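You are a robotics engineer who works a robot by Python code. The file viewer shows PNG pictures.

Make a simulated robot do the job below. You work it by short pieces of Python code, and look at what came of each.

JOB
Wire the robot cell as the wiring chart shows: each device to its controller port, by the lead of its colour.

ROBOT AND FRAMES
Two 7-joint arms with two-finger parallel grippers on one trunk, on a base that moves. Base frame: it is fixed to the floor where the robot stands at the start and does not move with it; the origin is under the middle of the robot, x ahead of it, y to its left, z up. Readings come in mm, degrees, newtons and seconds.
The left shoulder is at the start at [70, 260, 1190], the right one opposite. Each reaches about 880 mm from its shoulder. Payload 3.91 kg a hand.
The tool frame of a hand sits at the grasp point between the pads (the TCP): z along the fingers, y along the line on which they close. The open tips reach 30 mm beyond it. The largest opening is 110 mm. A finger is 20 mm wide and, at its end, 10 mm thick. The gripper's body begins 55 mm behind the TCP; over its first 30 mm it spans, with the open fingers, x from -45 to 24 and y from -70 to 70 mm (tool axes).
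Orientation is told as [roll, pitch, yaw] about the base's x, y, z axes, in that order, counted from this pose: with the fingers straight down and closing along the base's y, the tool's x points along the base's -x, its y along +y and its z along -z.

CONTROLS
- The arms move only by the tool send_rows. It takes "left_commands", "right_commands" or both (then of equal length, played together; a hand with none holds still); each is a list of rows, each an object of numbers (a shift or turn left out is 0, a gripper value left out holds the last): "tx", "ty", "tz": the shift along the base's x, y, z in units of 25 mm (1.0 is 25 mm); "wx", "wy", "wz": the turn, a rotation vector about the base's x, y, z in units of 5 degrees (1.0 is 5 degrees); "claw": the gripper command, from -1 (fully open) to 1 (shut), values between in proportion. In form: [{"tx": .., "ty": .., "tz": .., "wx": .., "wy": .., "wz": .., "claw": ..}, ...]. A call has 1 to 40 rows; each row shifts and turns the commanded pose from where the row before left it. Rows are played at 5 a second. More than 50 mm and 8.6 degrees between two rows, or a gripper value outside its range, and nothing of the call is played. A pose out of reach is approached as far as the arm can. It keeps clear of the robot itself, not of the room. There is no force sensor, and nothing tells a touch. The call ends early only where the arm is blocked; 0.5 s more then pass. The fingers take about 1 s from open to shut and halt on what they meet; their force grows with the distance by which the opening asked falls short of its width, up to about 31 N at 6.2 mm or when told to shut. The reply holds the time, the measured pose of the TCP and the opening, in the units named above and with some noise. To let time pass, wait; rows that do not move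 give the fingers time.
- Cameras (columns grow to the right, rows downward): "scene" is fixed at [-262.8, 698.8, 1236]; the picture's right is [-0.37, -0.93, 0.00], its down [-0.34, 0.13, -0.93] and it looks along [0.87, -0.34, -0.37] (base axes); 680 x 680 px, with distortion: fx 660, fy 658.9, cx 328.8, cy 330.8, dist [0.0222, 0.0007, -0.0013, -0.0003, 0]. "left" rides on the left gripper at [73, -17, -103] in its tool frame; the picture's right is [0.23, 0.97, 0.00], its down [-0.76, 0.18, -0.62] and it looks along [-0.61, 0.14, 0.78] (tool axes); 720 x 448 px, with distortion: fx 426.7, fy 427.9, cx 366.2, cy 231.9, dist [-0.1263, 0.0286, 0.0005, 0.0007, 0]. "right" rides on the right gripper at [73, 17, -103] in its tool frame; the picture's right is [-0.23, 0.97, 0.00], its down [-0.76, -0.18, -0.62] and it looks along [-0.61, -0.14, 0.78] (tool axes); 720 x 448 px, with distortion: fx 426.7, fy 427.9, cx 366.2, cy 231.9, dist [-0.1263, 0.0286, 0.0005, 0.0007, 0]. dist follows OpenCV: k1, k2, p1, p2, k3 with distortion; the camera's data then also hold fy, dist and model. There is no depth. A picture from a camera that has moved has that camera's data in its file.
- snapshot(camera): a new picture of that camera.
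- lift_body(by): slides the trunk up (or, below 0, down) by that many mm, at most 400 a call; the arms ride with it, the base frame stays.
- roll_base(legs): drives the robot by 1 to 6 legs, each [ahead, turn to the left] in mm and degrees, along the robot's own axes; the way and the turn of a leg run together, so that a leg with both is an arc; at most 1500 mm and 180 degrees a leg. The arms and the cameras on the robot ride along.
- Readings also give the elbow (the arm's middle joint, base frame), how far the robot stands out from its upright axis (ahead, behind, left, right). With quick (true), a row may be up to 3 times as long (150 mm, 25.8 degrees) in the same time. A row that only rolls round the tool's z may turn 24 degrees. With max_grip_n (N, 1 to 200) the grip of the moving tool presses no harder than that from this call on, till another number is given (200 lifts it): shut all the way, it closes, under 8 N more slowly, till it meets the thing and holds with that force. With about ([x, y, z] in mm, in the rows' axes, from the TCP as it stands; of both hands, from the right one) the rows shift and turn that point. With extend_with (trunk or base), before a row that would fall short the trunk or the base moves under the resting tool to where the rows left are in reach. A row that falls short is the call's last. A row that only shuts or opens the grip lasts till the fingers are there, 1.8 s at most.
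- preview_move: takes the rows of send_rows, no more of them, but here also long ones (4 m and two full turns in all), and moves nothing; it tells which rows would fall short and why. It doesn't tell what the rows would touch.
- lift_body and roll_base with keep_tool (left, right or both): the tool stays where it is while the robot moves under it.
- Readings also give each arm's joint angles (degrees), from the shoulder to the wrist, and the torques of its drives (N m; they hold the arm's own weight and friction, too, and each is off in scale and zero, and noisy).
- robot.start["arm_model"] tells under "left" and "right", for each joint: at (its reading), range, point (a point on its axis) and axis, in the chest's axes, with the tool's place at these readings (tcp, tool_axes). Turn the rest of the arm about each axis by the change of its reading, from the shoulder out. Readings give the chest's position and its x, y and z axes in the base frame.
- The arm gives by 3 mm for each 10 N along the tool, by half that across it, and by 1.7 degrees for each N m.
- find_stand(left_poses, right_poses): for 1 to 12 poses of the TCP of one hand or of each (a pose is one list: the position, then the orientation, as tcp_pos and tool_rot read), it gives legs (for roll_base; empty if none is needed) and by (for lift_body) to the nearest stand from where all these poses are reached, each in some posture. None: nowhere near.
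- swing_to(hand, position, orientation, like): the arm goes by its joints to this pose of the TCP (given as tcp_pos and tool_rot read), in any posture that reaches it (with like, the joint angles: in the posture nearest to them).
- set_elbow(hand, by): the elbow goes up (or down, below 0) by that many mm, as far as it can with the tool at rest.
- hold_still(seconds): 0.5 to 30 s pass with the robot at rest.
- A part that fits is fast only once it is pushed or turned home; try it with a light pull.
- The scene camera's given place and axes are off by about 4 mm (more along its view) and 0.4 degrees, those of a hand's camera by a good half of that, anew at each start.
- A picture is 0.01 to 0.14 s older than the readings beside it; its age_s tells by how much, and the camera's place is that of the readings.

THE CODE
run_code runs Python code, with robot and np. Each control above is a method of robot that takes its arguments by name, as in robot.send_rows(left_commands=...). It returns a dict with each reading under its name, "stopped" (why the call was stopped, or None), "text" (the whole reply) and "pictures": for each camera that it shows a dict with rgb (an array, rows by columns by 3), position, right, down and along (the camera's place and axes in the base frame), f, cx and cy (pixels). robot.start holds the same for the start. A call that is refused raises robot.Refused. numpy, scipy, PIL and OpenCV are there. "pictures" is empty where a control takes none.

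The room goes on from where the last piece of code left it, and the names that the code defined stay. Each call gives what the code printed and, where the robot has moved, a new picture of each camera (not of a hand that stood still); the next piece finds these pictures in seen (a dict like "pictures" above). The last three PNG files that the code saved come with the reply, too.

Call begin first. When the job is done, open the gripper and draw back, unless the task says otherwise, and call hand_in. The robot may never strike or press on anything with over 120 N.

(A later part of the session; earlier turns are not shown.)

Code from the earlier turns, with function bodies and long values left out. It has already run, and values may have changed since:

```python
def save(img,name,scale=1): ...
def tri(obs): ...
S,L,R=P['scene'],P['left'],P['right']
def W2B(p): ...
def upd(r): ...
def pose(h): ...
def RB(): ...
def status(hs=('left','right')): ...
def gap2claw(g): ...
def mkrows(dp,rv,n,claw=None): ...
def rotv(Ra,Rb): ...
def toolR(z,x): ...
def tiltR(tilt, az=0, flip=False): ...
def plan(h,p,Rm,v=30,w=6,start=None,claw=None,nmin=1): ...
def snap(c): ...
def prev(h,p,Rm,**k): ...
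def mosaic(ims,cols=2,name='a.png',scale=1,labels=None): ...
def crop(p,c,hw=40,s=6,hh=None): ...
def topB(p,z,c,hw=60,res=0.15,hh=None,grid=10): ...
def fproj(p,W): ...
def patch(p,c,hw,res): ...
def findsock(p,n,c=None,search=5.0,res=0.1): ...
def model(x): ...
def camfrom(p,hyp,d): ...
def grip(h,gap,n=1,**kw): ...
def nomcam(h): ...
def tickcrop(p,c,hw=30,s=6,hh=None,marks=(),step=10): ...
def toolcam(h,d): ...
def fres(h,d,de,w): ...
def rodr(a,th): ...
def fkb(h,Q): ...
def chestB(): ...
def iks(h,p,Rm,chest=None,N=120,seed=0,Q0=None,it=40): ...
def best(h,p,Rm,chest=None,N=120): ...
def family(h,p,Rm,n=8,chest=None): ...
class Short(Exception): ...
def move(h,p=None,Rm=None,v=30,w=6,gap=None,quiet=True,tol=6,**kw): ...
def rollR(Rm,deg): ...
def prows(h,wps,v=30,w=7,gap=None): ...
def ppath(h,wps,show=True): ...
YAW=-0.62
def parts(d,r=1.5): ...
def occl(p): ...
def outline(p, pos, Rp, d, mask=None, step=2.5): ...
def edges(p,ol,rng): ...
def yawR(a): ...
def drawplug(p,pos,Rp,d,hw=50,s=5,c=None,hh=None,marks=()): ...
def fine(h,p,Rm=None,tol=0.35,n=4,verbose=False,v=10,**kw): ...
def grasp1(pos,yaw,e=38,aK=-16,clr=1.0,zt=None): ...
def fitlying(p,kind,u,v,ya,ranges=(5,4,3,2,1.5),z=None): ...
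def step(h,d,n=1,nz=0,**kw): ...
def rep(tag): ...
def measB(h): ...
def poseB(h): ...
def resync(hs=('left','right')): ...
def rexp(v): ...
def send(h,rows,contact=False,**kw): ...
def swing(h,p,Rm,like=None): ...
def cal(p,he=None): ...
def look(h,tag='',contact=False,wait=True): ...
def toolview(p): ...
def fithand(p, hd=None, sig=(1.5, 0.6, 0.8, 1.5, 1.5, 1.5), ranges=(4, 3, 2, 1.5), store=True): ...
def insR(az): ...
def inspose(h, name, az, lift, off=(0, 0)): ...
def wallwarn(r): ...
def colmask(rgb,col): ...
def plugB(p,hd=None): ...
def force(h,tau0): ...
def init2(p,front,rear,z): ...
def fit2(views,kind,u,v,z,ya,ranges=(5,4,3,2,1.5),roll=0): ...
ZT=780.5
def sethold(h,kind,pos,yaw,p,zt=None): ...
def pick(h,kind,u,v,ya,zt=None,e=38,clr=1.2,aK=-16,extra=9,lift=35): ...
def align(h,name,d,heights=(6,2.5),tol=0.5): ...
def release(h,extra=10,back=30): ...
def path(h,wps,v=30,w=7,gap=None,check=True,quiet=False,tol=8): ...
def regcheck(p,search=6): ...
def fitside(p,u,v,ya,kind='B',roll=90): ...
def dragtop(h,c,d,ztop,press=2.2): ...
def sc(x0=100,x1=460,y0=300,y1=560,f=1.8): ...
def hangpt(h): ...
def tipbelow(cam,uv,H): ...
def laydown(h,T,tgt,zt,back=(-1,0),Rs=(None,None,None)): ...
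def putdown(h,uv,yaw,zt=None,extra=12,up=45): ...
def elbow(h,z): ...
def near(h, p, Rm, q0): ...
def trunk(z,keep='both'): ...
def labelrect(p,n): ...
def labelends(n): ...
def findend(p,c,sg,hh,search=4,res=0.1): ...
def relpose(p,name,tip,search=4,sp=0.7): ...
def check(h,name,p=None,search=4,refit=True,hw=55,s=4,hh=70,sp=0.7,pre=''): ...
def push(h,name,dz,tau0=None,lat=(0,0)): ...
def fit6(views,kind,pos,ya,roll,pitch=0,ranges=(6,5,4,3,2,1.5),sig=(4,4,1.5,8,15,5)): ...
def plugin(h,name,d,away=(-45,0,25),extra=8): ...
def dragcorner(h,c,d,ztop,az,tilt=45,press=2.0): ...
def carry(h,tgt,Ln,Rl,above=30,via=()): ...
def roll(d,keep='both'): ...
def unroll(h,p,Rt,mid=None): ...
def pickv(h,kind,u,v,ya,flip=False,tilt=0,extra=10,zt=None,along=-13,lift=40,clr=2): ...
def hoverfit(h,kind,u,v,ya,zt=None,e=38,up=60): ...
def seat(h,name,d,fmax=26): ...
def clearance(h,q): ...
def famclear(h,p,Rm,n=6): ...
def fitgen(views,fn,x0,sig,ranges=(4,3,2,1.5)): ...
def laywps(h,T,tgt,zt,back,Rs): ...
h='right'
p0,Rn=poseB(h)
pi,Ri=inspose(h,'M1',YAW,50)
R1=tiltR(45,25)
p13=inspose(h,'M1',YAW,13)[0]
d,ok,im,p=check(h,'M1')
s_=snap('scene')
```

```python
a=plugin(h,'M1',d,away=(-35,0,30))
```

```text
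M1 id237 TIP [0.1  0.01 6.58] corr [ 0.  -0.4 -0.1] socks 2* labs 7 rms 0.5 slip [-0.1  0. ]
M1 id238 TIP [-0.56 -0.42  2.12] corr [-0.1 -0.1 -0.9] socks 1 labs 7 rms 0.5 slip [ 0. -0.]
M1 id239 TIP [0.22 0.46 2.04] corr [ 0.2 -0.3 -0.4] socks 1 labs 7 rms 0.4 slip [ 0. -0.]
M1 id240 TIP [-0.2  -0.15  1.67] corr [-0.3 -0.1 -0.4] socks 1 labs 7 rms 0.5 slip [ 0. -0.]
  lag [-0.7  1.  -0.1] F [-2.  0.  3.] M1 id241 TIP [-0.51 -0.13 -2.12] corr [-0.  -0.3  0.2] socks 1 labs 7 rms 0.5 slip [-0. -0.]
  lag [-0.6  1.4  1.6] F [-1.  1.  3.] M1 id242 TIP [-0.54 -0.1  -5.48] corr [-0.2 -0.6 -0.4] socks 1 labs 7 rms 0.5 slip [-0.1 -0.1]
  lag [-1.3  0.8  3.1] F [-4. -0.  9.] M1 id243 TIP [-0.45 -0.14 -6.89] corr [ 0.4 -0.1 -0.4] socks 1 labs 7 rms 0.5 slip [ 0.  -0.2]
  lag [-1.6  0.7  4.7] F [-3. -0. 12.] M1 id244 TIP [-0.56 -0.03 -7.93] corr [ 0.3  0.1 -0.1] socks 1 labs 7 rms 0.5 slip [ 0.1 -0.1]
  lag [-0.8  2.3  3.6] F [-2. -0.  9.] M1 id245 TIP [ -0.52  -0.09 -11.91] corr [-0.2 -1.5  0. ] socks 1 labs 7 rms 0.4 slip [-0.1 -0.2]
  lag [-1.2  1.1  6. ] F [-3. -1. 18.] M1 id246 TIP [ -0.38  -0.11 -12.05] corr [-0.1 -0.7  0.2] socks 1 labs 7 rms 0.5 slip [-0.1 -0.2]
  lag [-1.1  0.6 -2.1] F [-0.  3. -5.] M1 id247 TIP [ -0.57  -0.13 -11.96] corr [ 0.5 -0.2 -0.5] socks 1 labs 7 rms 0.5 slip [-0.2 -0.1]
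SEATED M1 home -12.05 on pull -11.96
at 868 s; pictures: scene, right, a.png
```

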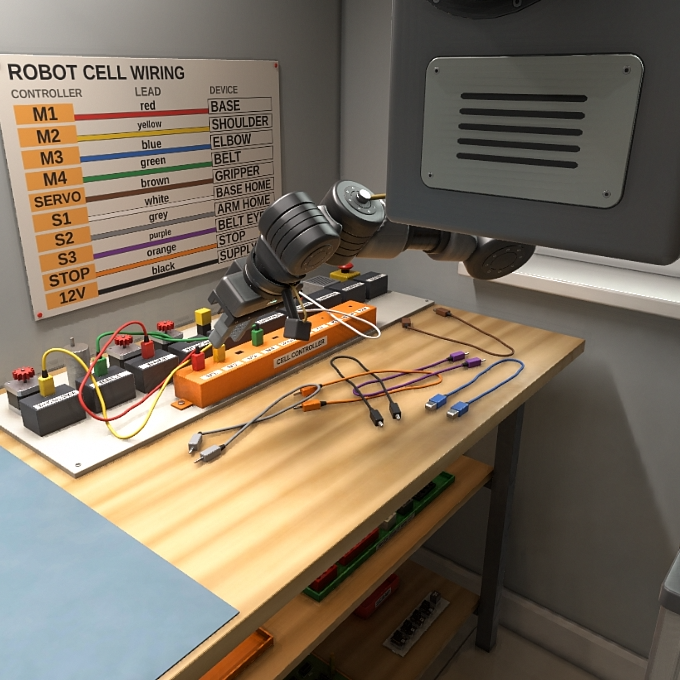

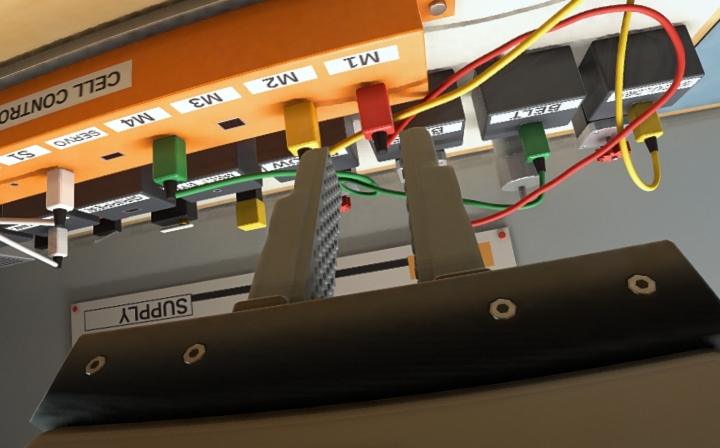

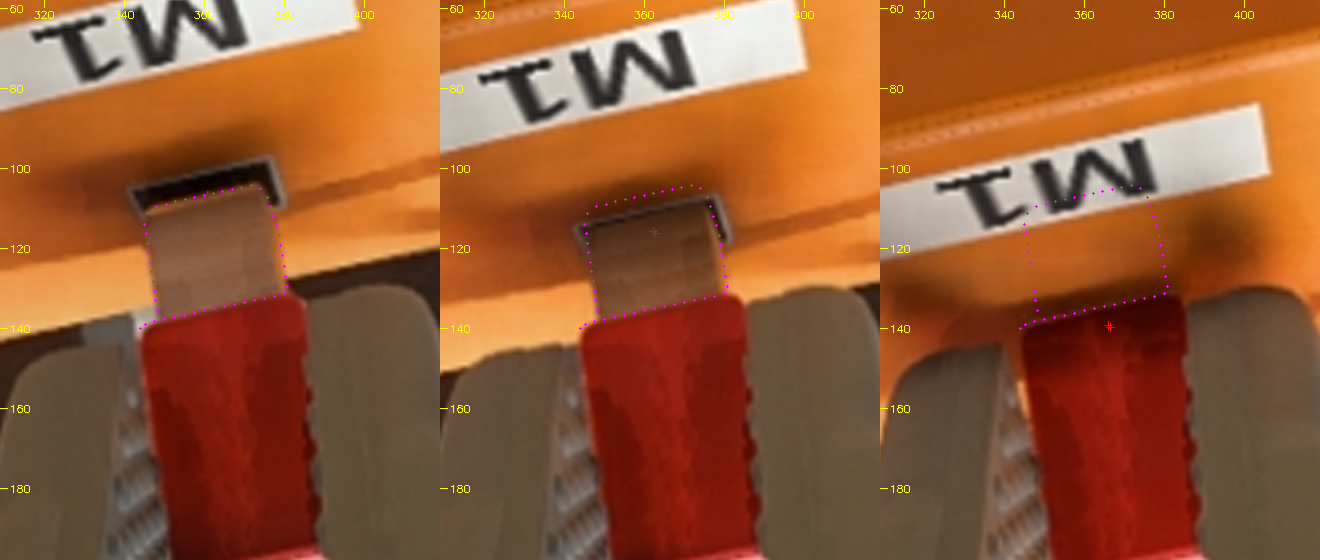

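```python
unroll(h,(600,20,930),tiltR(35,60))
p=look(h); save(topB(p,ZT+6,(580,-20),hw=130,res=0.3,hh=110,grid=20),'a.png')
```

```text
right at [600.  20. 930.] gap 100.1 q [77, 52, -123, 132, -17, -34, -103] elb [ 531. -338. 1247.] right ext -410
at 877 s; pictures: scene, right, a.png
```

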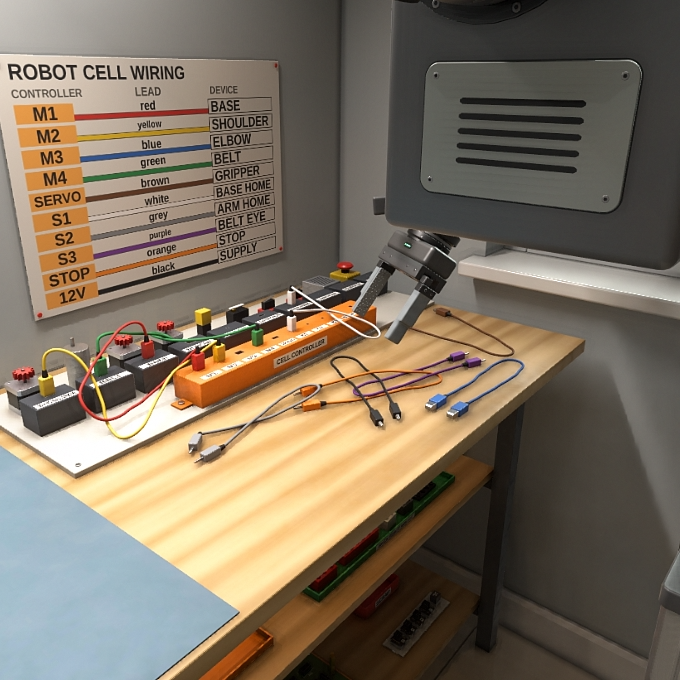

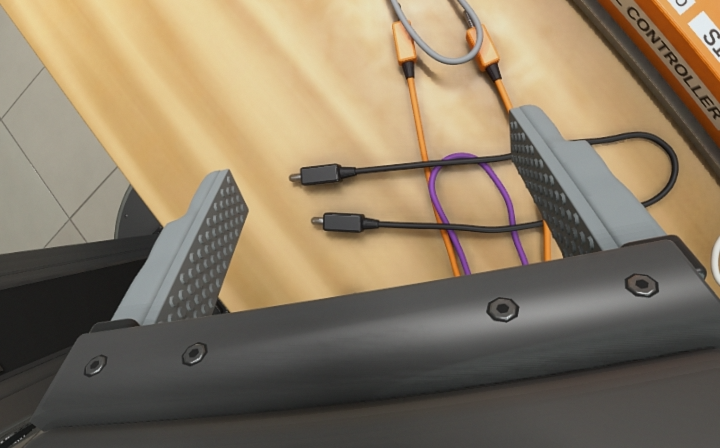

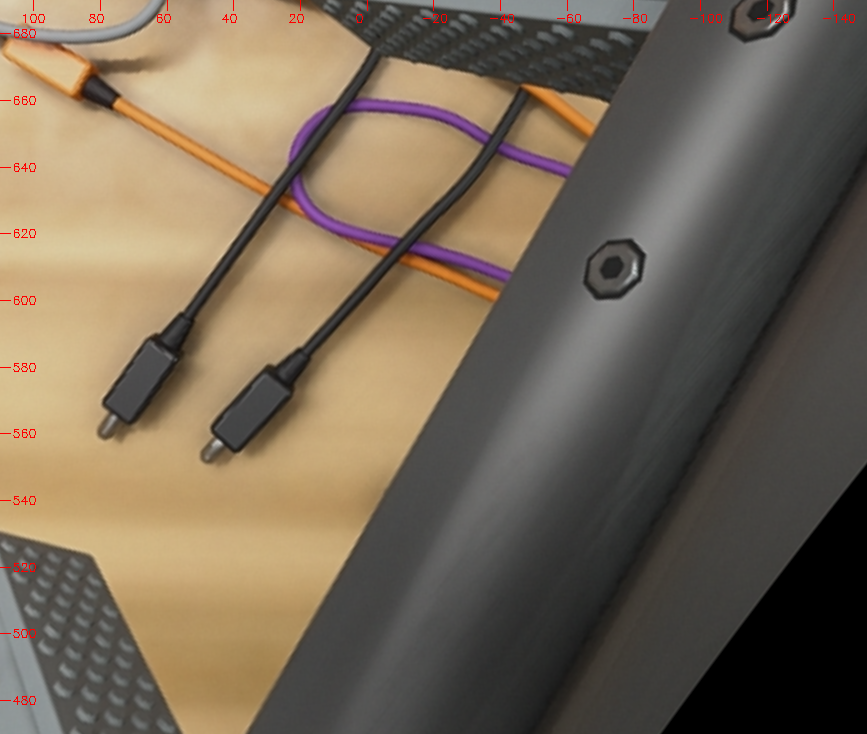

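```python
s_=snap('scene'); S2=dict(S); S2['rgb']=s_['rgb']
save(topB(S2,ZT+6,(600,-130),hw=260,res=0.55,hh=170,grid=20),'a.png')
for (u,v,ya) in [(535,-35,85),(500,-55,85)]:
    G,RG=grasp1([u,v],ya,40); print(u,v); famclear(h,G,RG,4)
    print('top'); famclear(h,np.array([u,v-13,813.]),tiltR(0,ya),4)
```

```text
535 -35
   [-4, 49, -23, 100, -60, 5, -171] 1 elb [ 302. -331. 1063.] {'sill': 84, 'wall': 196, 'wallLow': 139, 'window': 126, 'back': 452}
   [20, 63, -71, 103, -28, 12, -159] 12 elb [ 370. -377. 1139.] {'sill': 93, 'wall': 204, 'wallLow': 165, 'window': 80, 'back': 452}
   [65, 56, -142, 103, 13, 14, -144] 4 elb [ 487. -358. 1202.] {'sill': 93, 'wall': 142, 'wallLow': 165, 'window': 99, 'back': 452}
   [67, 54, -147, 103, 16, 14, -143] 0 elb [ 497. -352. 1205.] {'sill': 93, 'wall': 136, 'wallLow': 165, 'window': 104, 'back': 452}
top
   [-15, 2, -4, 121, 3, -106, 95] 8 elb [229. -62. 947.] {'sill': 246, 'wall': 381, 'wallLow': 328, 'window': 394, 'back': 445}
   [9, 32, -63, 118, 84, -112, 76] 0 elb [ 360. -232.  993.] {'sill': 101, 'wall': 317, 'wallLow': 175, 'window': 225, 'back': 445}
   [47, 41, -89, 118, -79, -41, -103] 5 elb [ 517. -282. 1116.] {'sill': 165, 'wall': 166, 'wallLow': 210, 'window': 174, 'back': 409}
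   [81, 25, -147, 120, -36, -34, -93] 0 elb [ 636. -200. 1241.] {'sill': 284, 'wall': 190, 'wallLow': 360, 'window': 257, 'back': 340}
500 -55
   [-10, 55, -25, 103, -53, 8, -172] 0 elb [ 281. -355. 1092.] {'sill': 73, 'wall': 209, 'wallLow': 142, 'window': 102, 'back': 487}
   [20, 67, -78, 105, -21, 14, -161] 11 elb [ 358. -391. 1161.] {'sill': 81, 'wall': 216, 'wallLow': 150, 'window': 65, 'back': 487}
   [63, 60, -144, 105, 14, 15, -148] 2 elb [ 464. -373. 1206.] {'sill': 80, 'wall': 157, 'wallLow': 149, 'window': 84, 'back': 487}
   [64, 59, -147, 105, 16, 14, -148] 0 elb [ 470. -370. 1207.] {'sill': 80, 'wall': 152, 'wallLow': 149, 'window': 87, 'back': 487}
top
   [-20, 1, 1, 125, 4, -105, 90] 10 elb [193. -56. 956.] {'sill': 253, 'wall': 375, 'wallLow': 335, 'window': 400, 'back': 480}
   [3, 36, -61, 123, 84, -109, 76] 0 elb [ 324. -251.  999.] {'sill': 89, 'wall': 337, 'wallLow': 160, 'window': 205, 'back': 480}
   [43, 46, -88, 123, -79, -45, -104] 5 elb [ 488. -304. 1112.] {'sill': 153, 'wall': 172, 'wallLow': 194, 'window': 152, 'back': 441}
   [78, 30, -147, 125, -36, -40, -97] 0 elb [ 617. -230. 1226.] {'sill': 264, 'wall': 164, 'wallLow': 330, 'window': 226, 'back': 359}
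at 877 s; pictures: a.png
```

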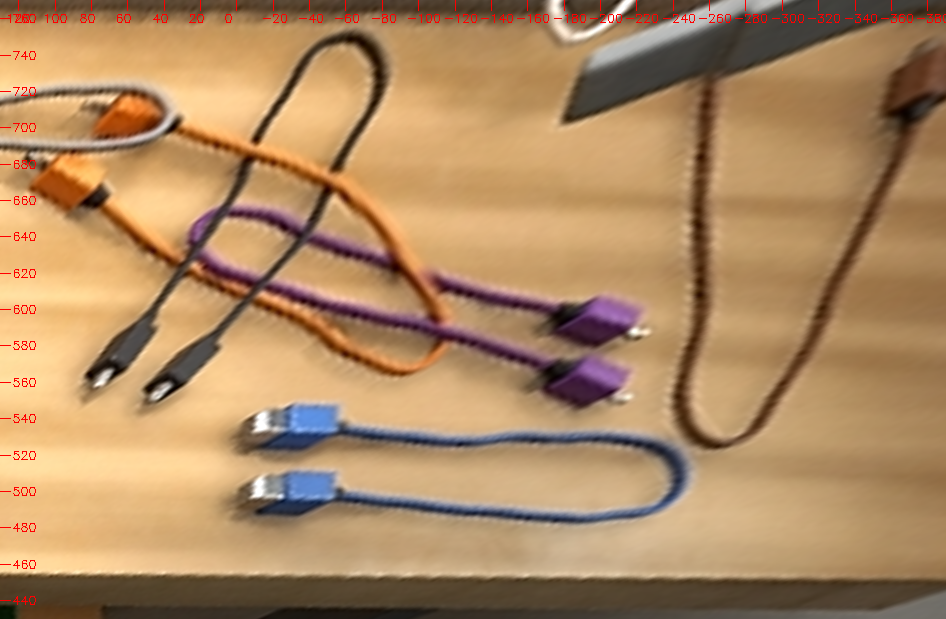

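```python
x,im,p=hoverfit(h,'B',534,-24,90,e=40); mosaic([im,topB(p,ZT+6,(520,-30),hw=60,res=0.2,hh=55)],2,'a.png')
```

```text
7 every row is in reach
right at [534. -56. 868.] gap 45.1 q [64, 64, -124, 113, -9, 12, -149] elb [ 452. -386. 1224.] right ext -461 NEAR WALL
[535.7  -23.84  88.15] 0.5646538146094051
at 879 s; pictures: scene, right, a.png
```

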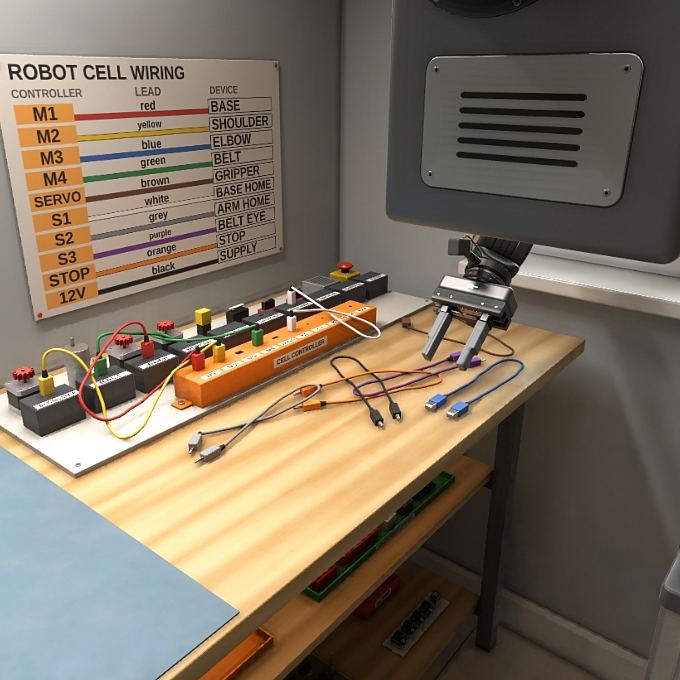

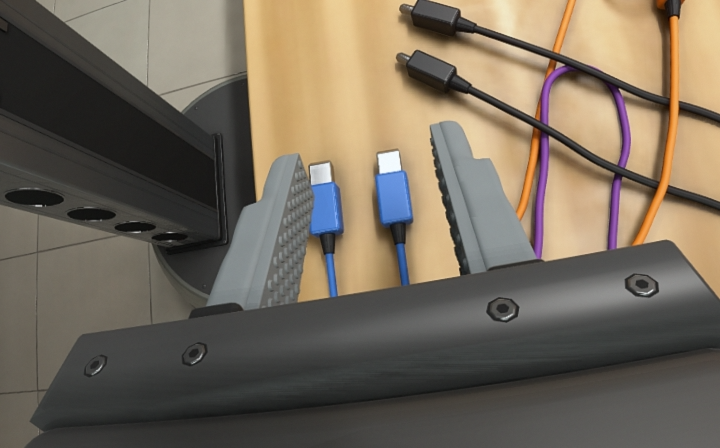

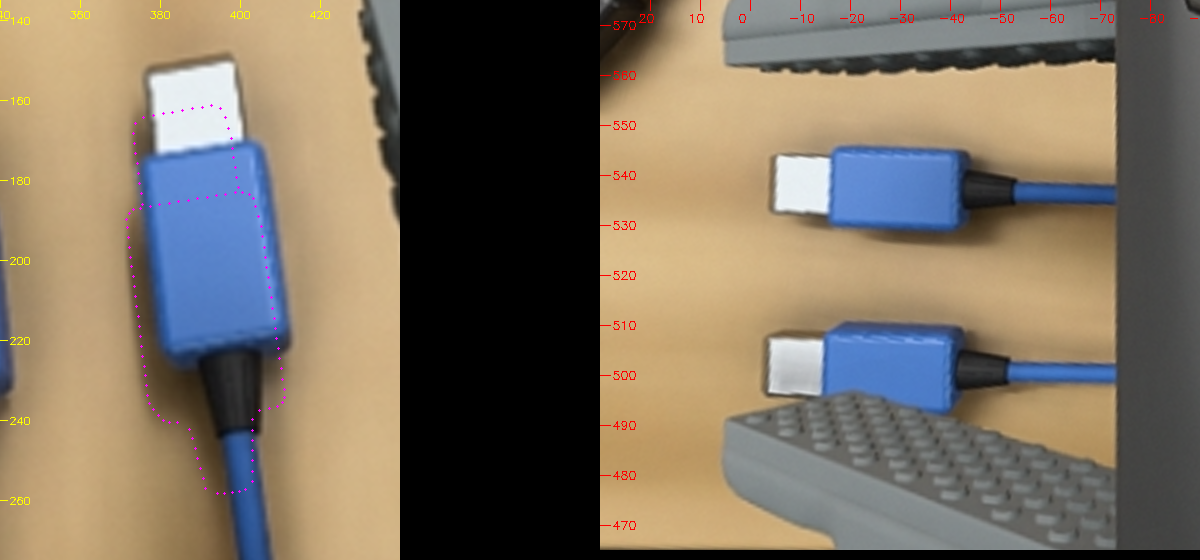

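```python
x,er,im=fitlying(p,'B',538,-17,89); print(x,er)
ims=pick(h,'B',*x,e=40,extra=8); mosaic([im]+ims,3,'a.png')
w=[((545,0,950),tiltR(50,75)),((570,90,1120),tiltR(55,50)),((600,190,1250),tiltR(58,30)),((640,220,1300),tiltR(58,20))]
ppath(h,w)
```

```text
[538.05 -17.6   88.18] 0.6427789716794555
WARNING near right wall [492.0, 284.0, 683.0, 656.0]
  lying [537.92 -18.8   88.12] 0.81 tool-G [ 0.84  0.45 21.41]
  lying [537.98 -18.25  88.69] 0.71 tool-G [1.17 0.07 7.53]
  lying [538.3  -18.52  88.61] 0.7 tool-G [ 0.79 -0.2   0.02]
WARNING near right wall [492.0, 284.0, 683.0, 662.0]
  held gap 15.1 shift [ 0.24 -0.12 -0.08  0.09  0.02 -0.  ] 0.8 [ 4.07  0.12 39.36]
20 right hand would fall short: row 7, 8, 9, 10, 11, 12, 13, 14, 15, 16, 17, 18, 19, 20 (row 7: joint 4 at its end (1 is at the shoulder); short by 10.0 mm and 1.0 degrees; another posture of the arm reaches the last pose; with extend_with the robot looks for a place from which the rows are in reach)
at 887 s; pictures: scene, right, a.png
```

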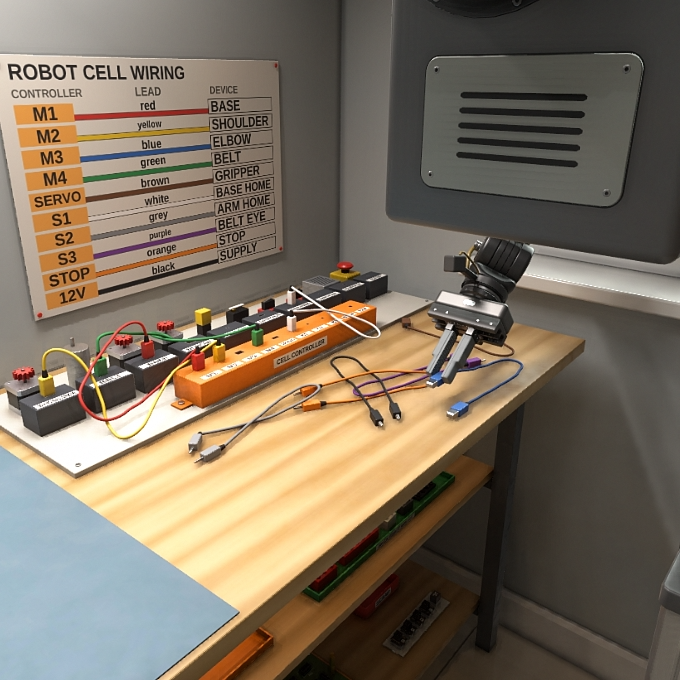

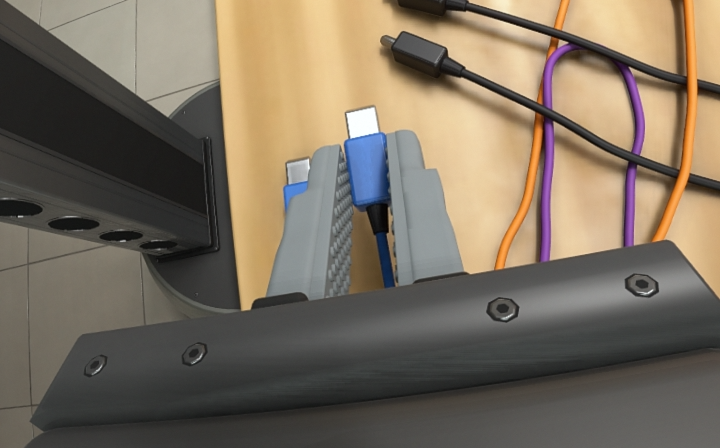

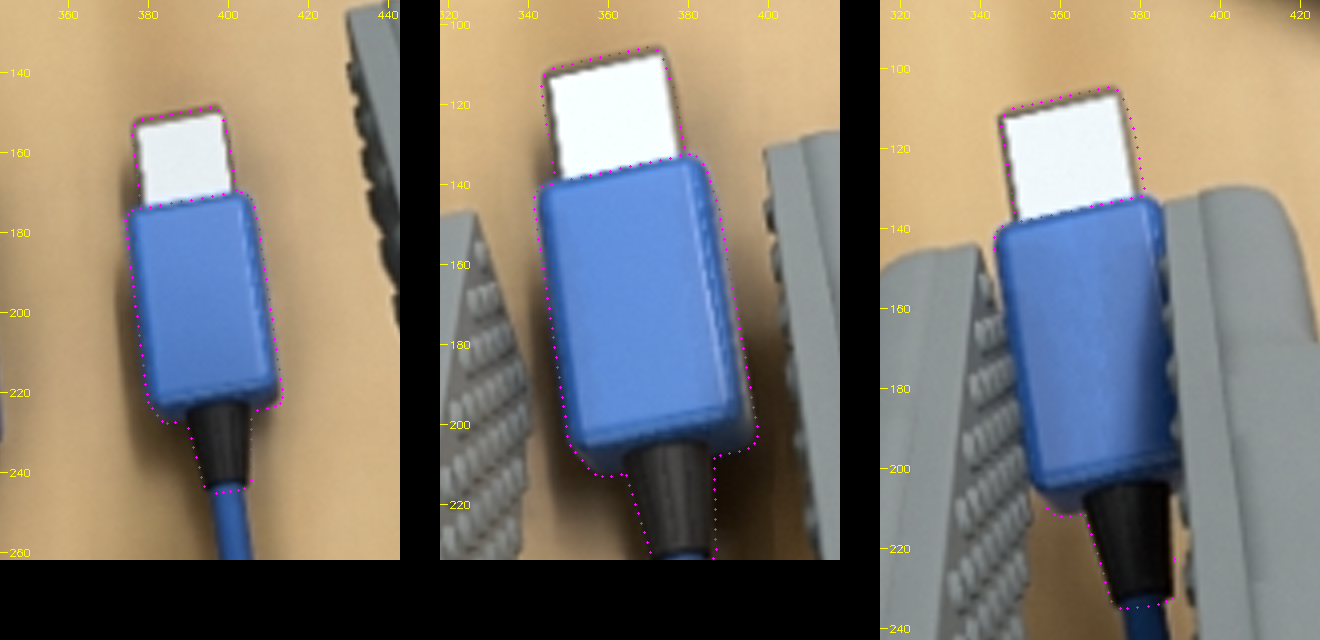

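```python
w=[((560,60,920),tiltR(50,75)),((600,230,1030),tiltR(55,55)),((630,320,1170),tiltR(58,40)),((680,300,1290),tiltR(58,25)),((740,215,1300),tiltR(58,15))]
ok=ppath(h,w)
if ok:
    path(h,w[:4],v=12); upd(robot.hold_still(seconds=2))
    s_=snap('scene'); save(s_['rgb'],'a.png',1.3)
```

```text
27 every row is in reach
right at [ 681.  300. 1290.] gap 15.1 q [136, -11, -101, 124, -70, -27, 24] elb [ 555.   46. 1582.] right ext -117
at 903 s; pictures: scene, right, a.png
```

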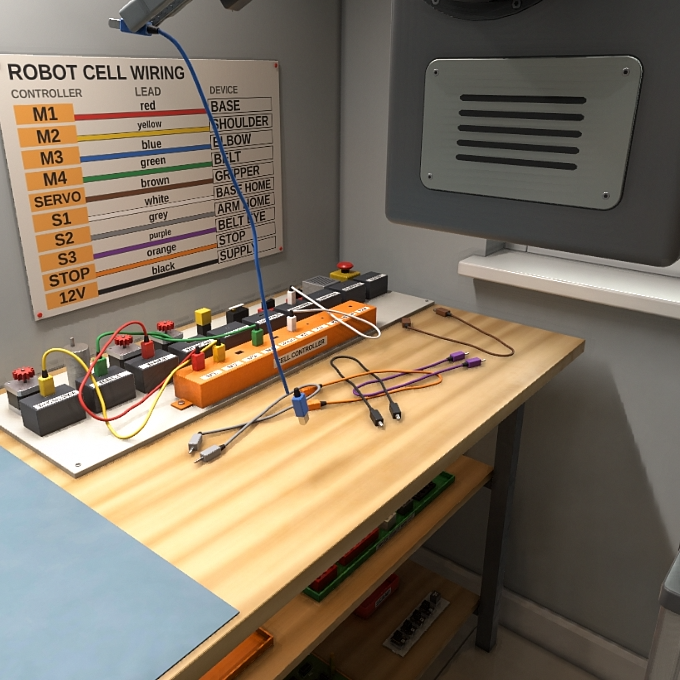

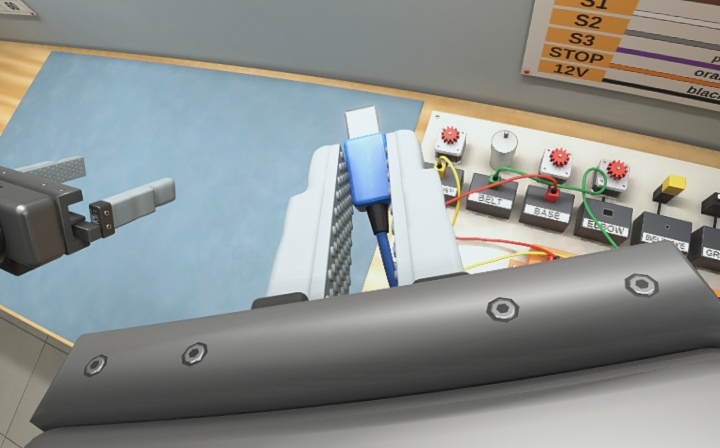

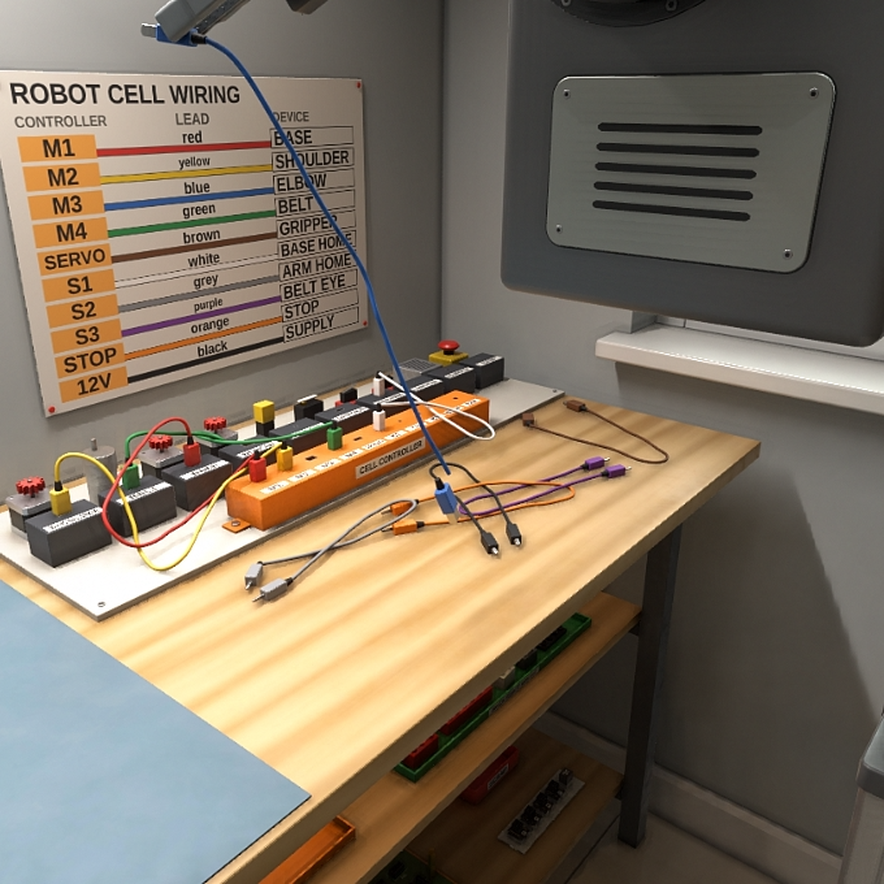

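```python
path(h,[((750,215,1300),tiltR(58,15))],v=8)
OBS=[((680,520,1050),tiltR(55,-35)),((691,431,950),tiltR(68,-70))]; PARK=[((680,520,1050),tiltR(55,-35)),((700,600,1130),tiltR(40,0))]
path('left',OBS); upd(robot.hold_still(seconds=8))
o=look('left'); s_=snap('scene'); o2=look('left')
mosaic([tickcrop(o,(430,70),70,4),tickcrop(o2,(430,70),70,4),tickcrop(s_,(240,390),50,5.6)],3,'a.png')
```

```text
right at [ 750.  215. 1300.] gap 15.1 q [134, 1, -107, 123, -70, -27, 19] elb [ 577.  -32. 1579.] right ext -115 
left at [691. 431. 950.] gap 110.1 q [67, 60, -120, 106, 13, 16, -124] elb [ 494.  780. 1230.] right ext -115
at 923 s; pictures: scene, right, left, a.png
```

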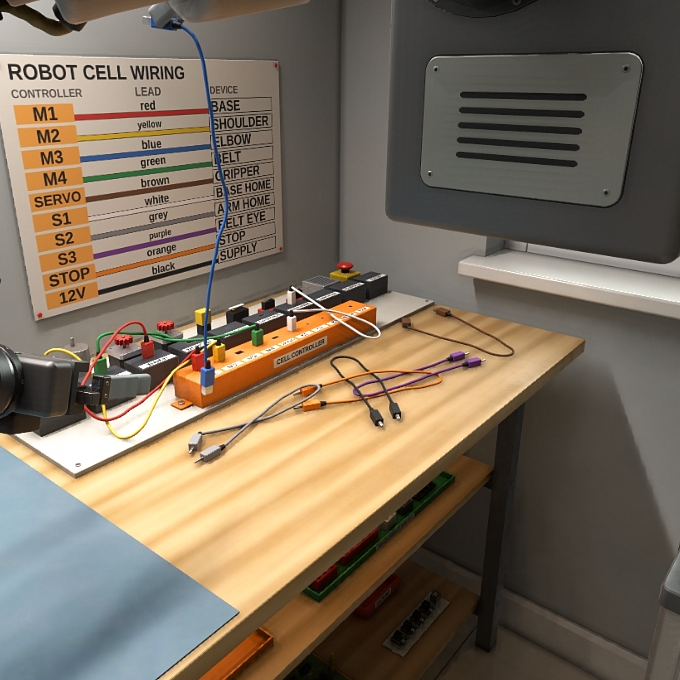

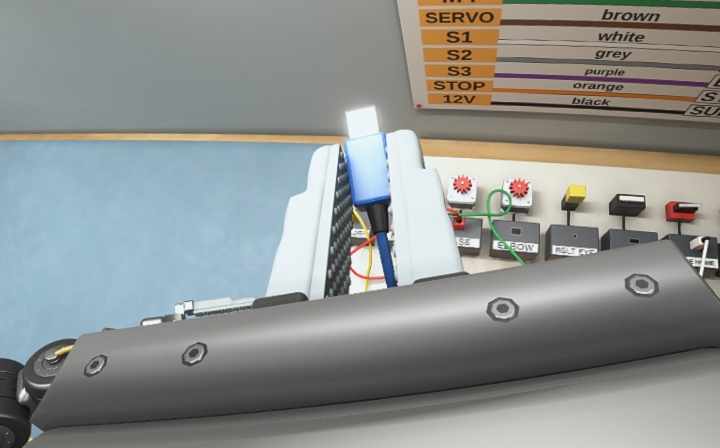

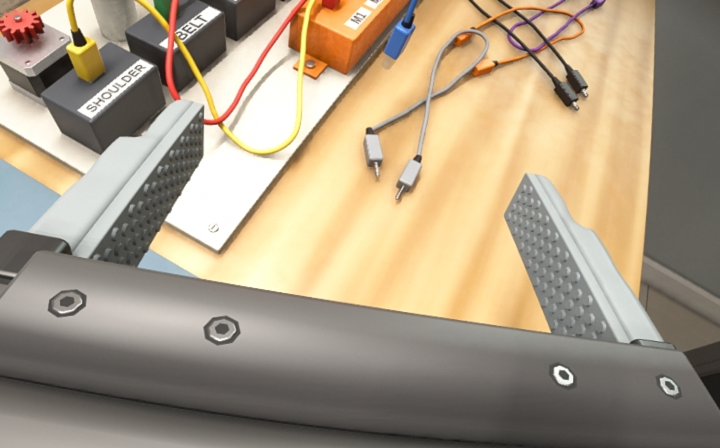

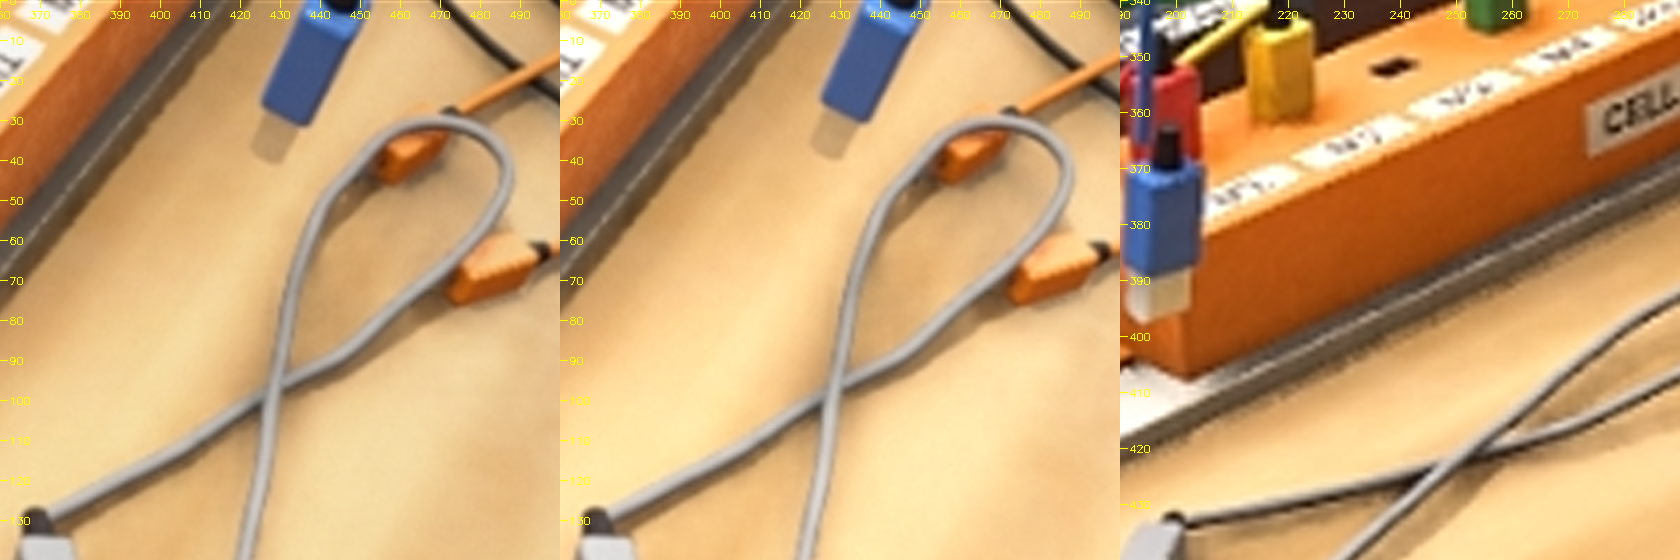

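```python
upd(robot.hold_still(seconds=20))
ims=[];os_=[]
for k in range(3):
    o=look('left'); s_=snap('scene'); os_.append((o,s_)); ims+= [tickcrop(o,(420,50),50,4),tickcrop(s_,(225,385),40,5)]
mosaic(ims[0::2]+ims[1::2],3,'a.png')
```

```text
at 950 s; pictures: scene, a.png
```

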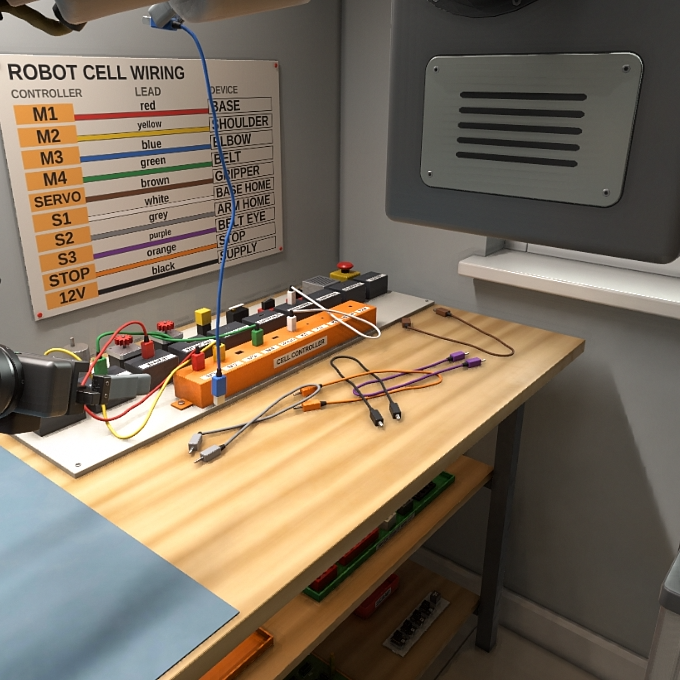

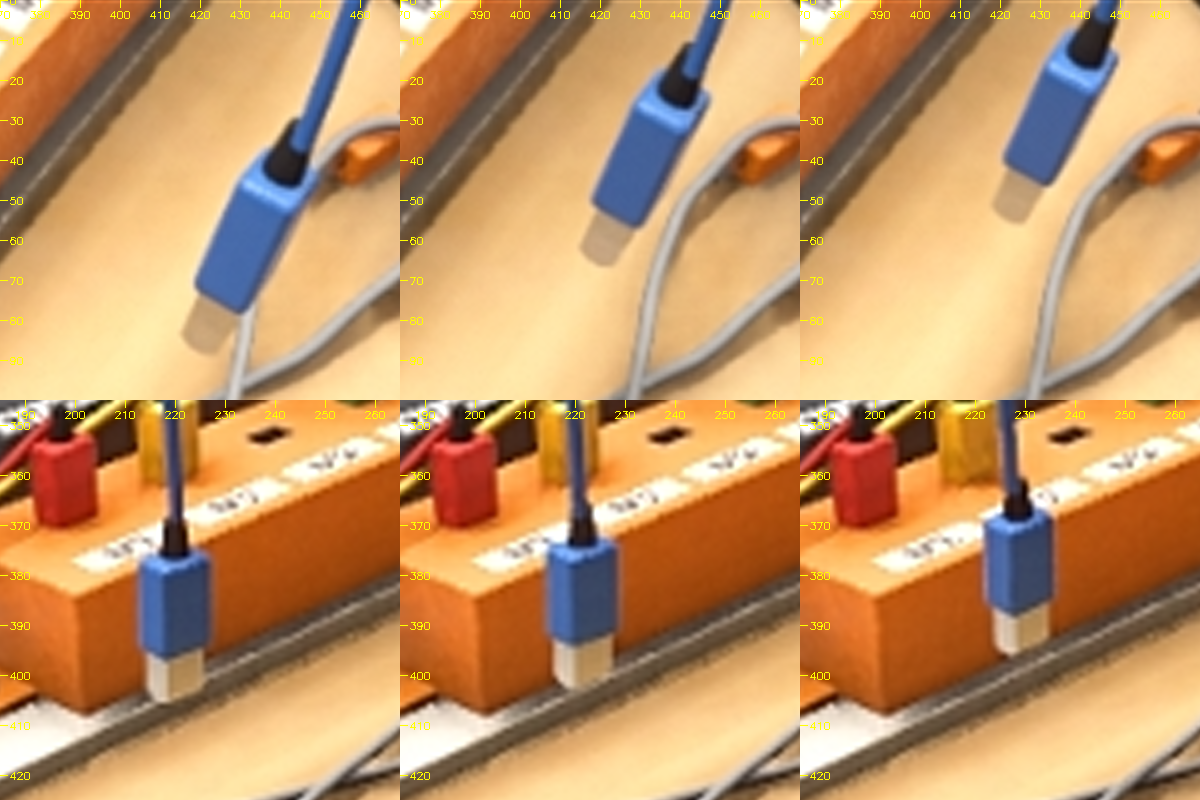

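```python
T,res=tri([(S,np.array([222,399.5])),(o,np.array([421,66.]))]); T=W2B(T); print(T,res,hangpt(h))
bk=(-0.98,0.2); Rs=(None,tiltR(55,15),tiltR(50,15))
w=laywps(h,T,(757,135),ZT,bk,Rs); print([np.round(x[0]) for x in w])
if ppath(h,w):
    laydown(h,T,(757,135),ZT,back=bk,Rs=Rs)
    o=look('left'); save(topB(o,ZT+6,(720,150),hw=120,res=0.3,hh=90,grid=20),'a.png')
```

```text
[717.7  215.38 835.94] [array([ 1.8, -4.4]), array([-3.4,  7.5])] [ 750.03  214.62 1277.16]
[array([ 789.,  134., 1256.]), array([ 789.,  134., 1243.]), array([ 765.,  139., 1239.]), array([ 716.,  149., 1224.]), array([ 667.,  159., 1179.]), array([ 642.,  164., 1119.])]
30 right hand would fall short: row 23, 24, 25, 26, 27, 28, 29, 30 (row 23: the arm would meet the robot's body; short by 3.0 mm and 0.0 degrees; another posture of the arm reaches the last pose; with extend_with the robot looks for a place from which the rows are in reach)
at 953 s; pictures: scene
```

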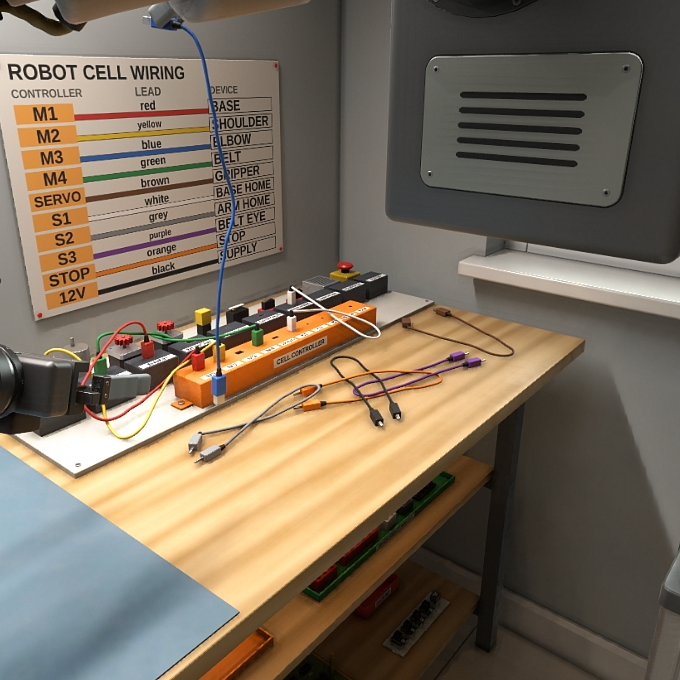

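```python
path(h,[((783,150,1290),None)],v=4); upd(robot.hold_still(seconds=30))
o=look('left'); s_=snap('scene')
mosaic([tickcrop(o,(420,50),50,5),tickcrop(s_,(245,375),40,6.25)],2,'a.png')
T0=T+[33,-65,-10]
for Rs in [(tiltR(55,22),tiltR(50,30),tiltR(45,35)),(tiltR(52,20),tiltR(45,20),tiltR(38,20)),(tiltR(55,25),tiltR(52,38),tiltR(50,45))]:
    ppath(h,laywps(h,T0,(757,135),ZT,bk,Rs))
```

```text
right at [ 783.  150. 1290.] gap 15.1 q [130, 13, -110, 125, -65, -32, 7] elb [ 592. -110. 1552.] right ext -181 
28 every row is in reach
28 every row is in reach
28 every row is in reach
at 990 s; pictures: scene, right, a.png
```

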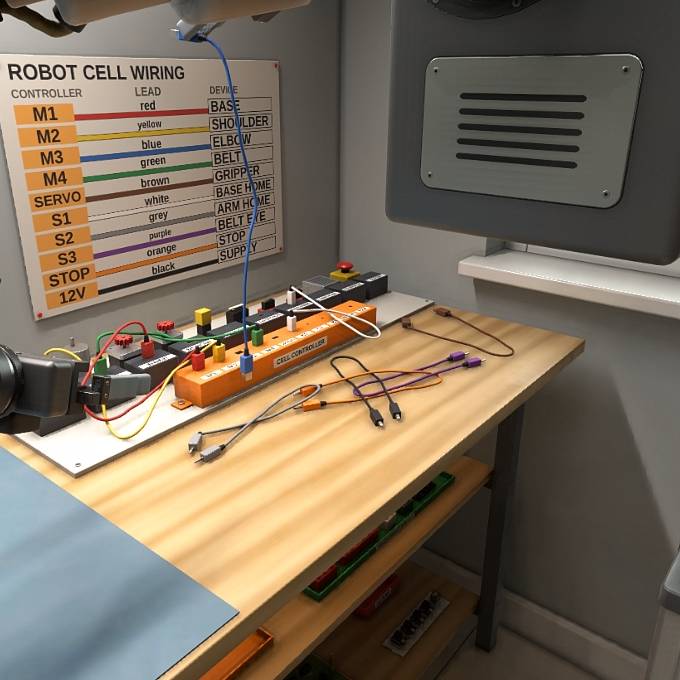

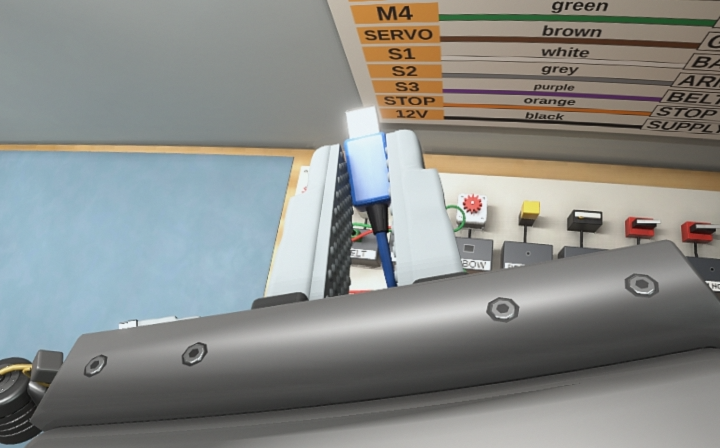

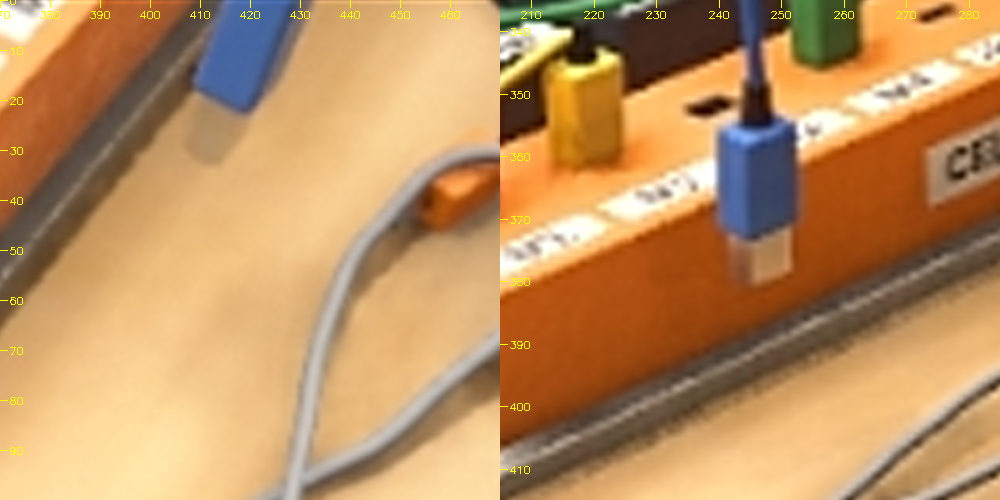

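```python
T,res=tri([(S,np.array([246.6,379.5])),(o,np.array([411.5,30.5]))]); T=W2B(T); print(T,res)
Rs=(tiltR(55,22),tiltR(50,30),tiltR(45,35))
laydown(h,T,(759,135),ZT,back=bk,Rs=Rs)
o=look('left'); save(topB(o,ZT+6,(720,150),hw=120,res=0.3,hh=90,grid=20),'a.png')
```

```text
[745.64 147.06 824.14] [array([-0.2,  0.5]), array([ 0.3, -0.8])]
right at [ 650.  168. 1122.] gap 15.1 q [114, 4, -118, 143, -62, -49, 10] elb [ 647.  -56. 1468.] right ext -133
at 1001 s; pictures: scene, right, a.png
```

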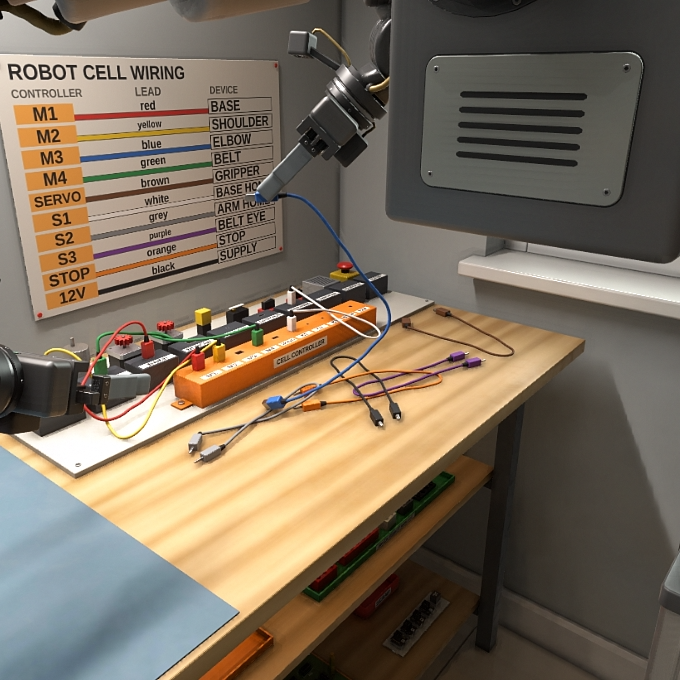

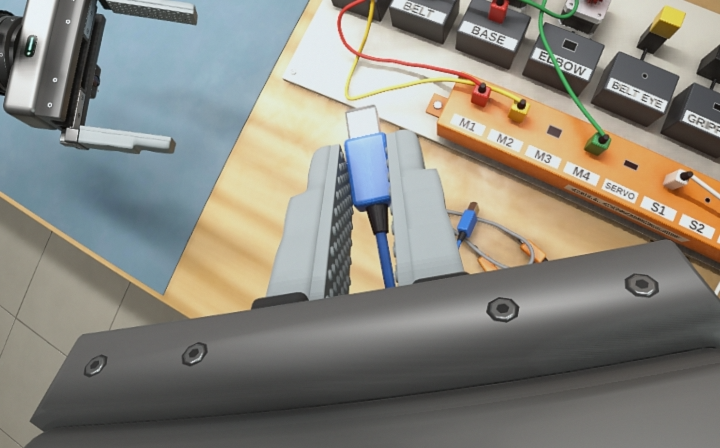

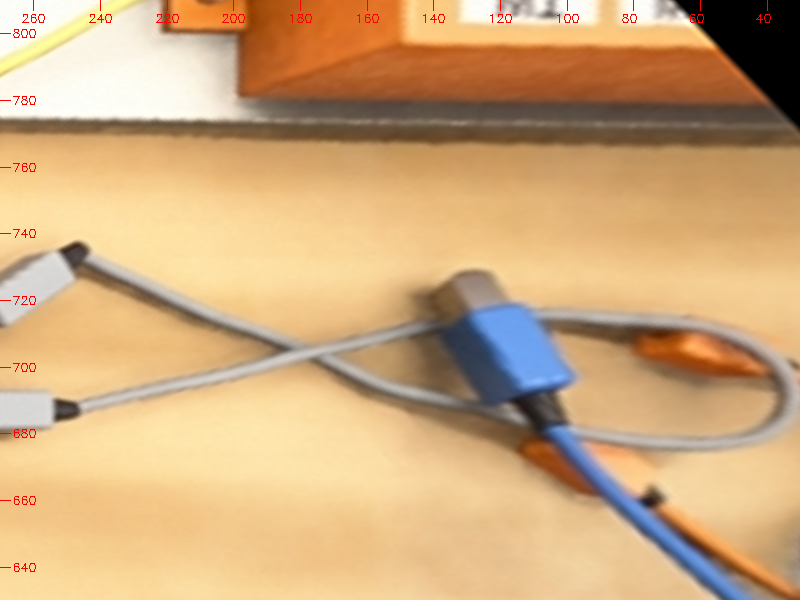

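```python
path('left',PARK,quiet=True)
pi,Ri=inspose(h,'ELBOW',YAW,50); R1=tiltR(45,20)
w=[((720,140,1040),R1),((770,130,1000),rollR(R1,90)),((830,120,970),Ri),(pi+[8,0,0],Ri)]
path(h,w,v=20)
p13=inspose(h,'ELBOW',YAW,13)[0]
path(h,[(p13+[10,0,0],Ri,8),(p13,Ri,5)])
d,ok,im,p=check(h,'ELBOW'); s_=snap('scene'); mosaic([im,crop(s_,(195,330),70,4,70)],2,'a.png')
```

```text
right at [895. 114. 923.] gap 15.1 q [67, 14, -90, 75, -46, -51, 129] elb [ 638. -121. 1184.] right ext -181 
right at [887. 114. 886.] gap 15.1 q [65, 14, -95, 73, -39, -50, 127] elb [ 635. -115. 1169.] right ext -181 
ELBOW id262 TIP [-0.23  0.78 10.7 ] corr [-0.1  0.2 -0.7] socks 1 labs 4 rms 0.7 slip [0.  0.1]
at 1015 s; pictures: scene, right, left, a.png
```

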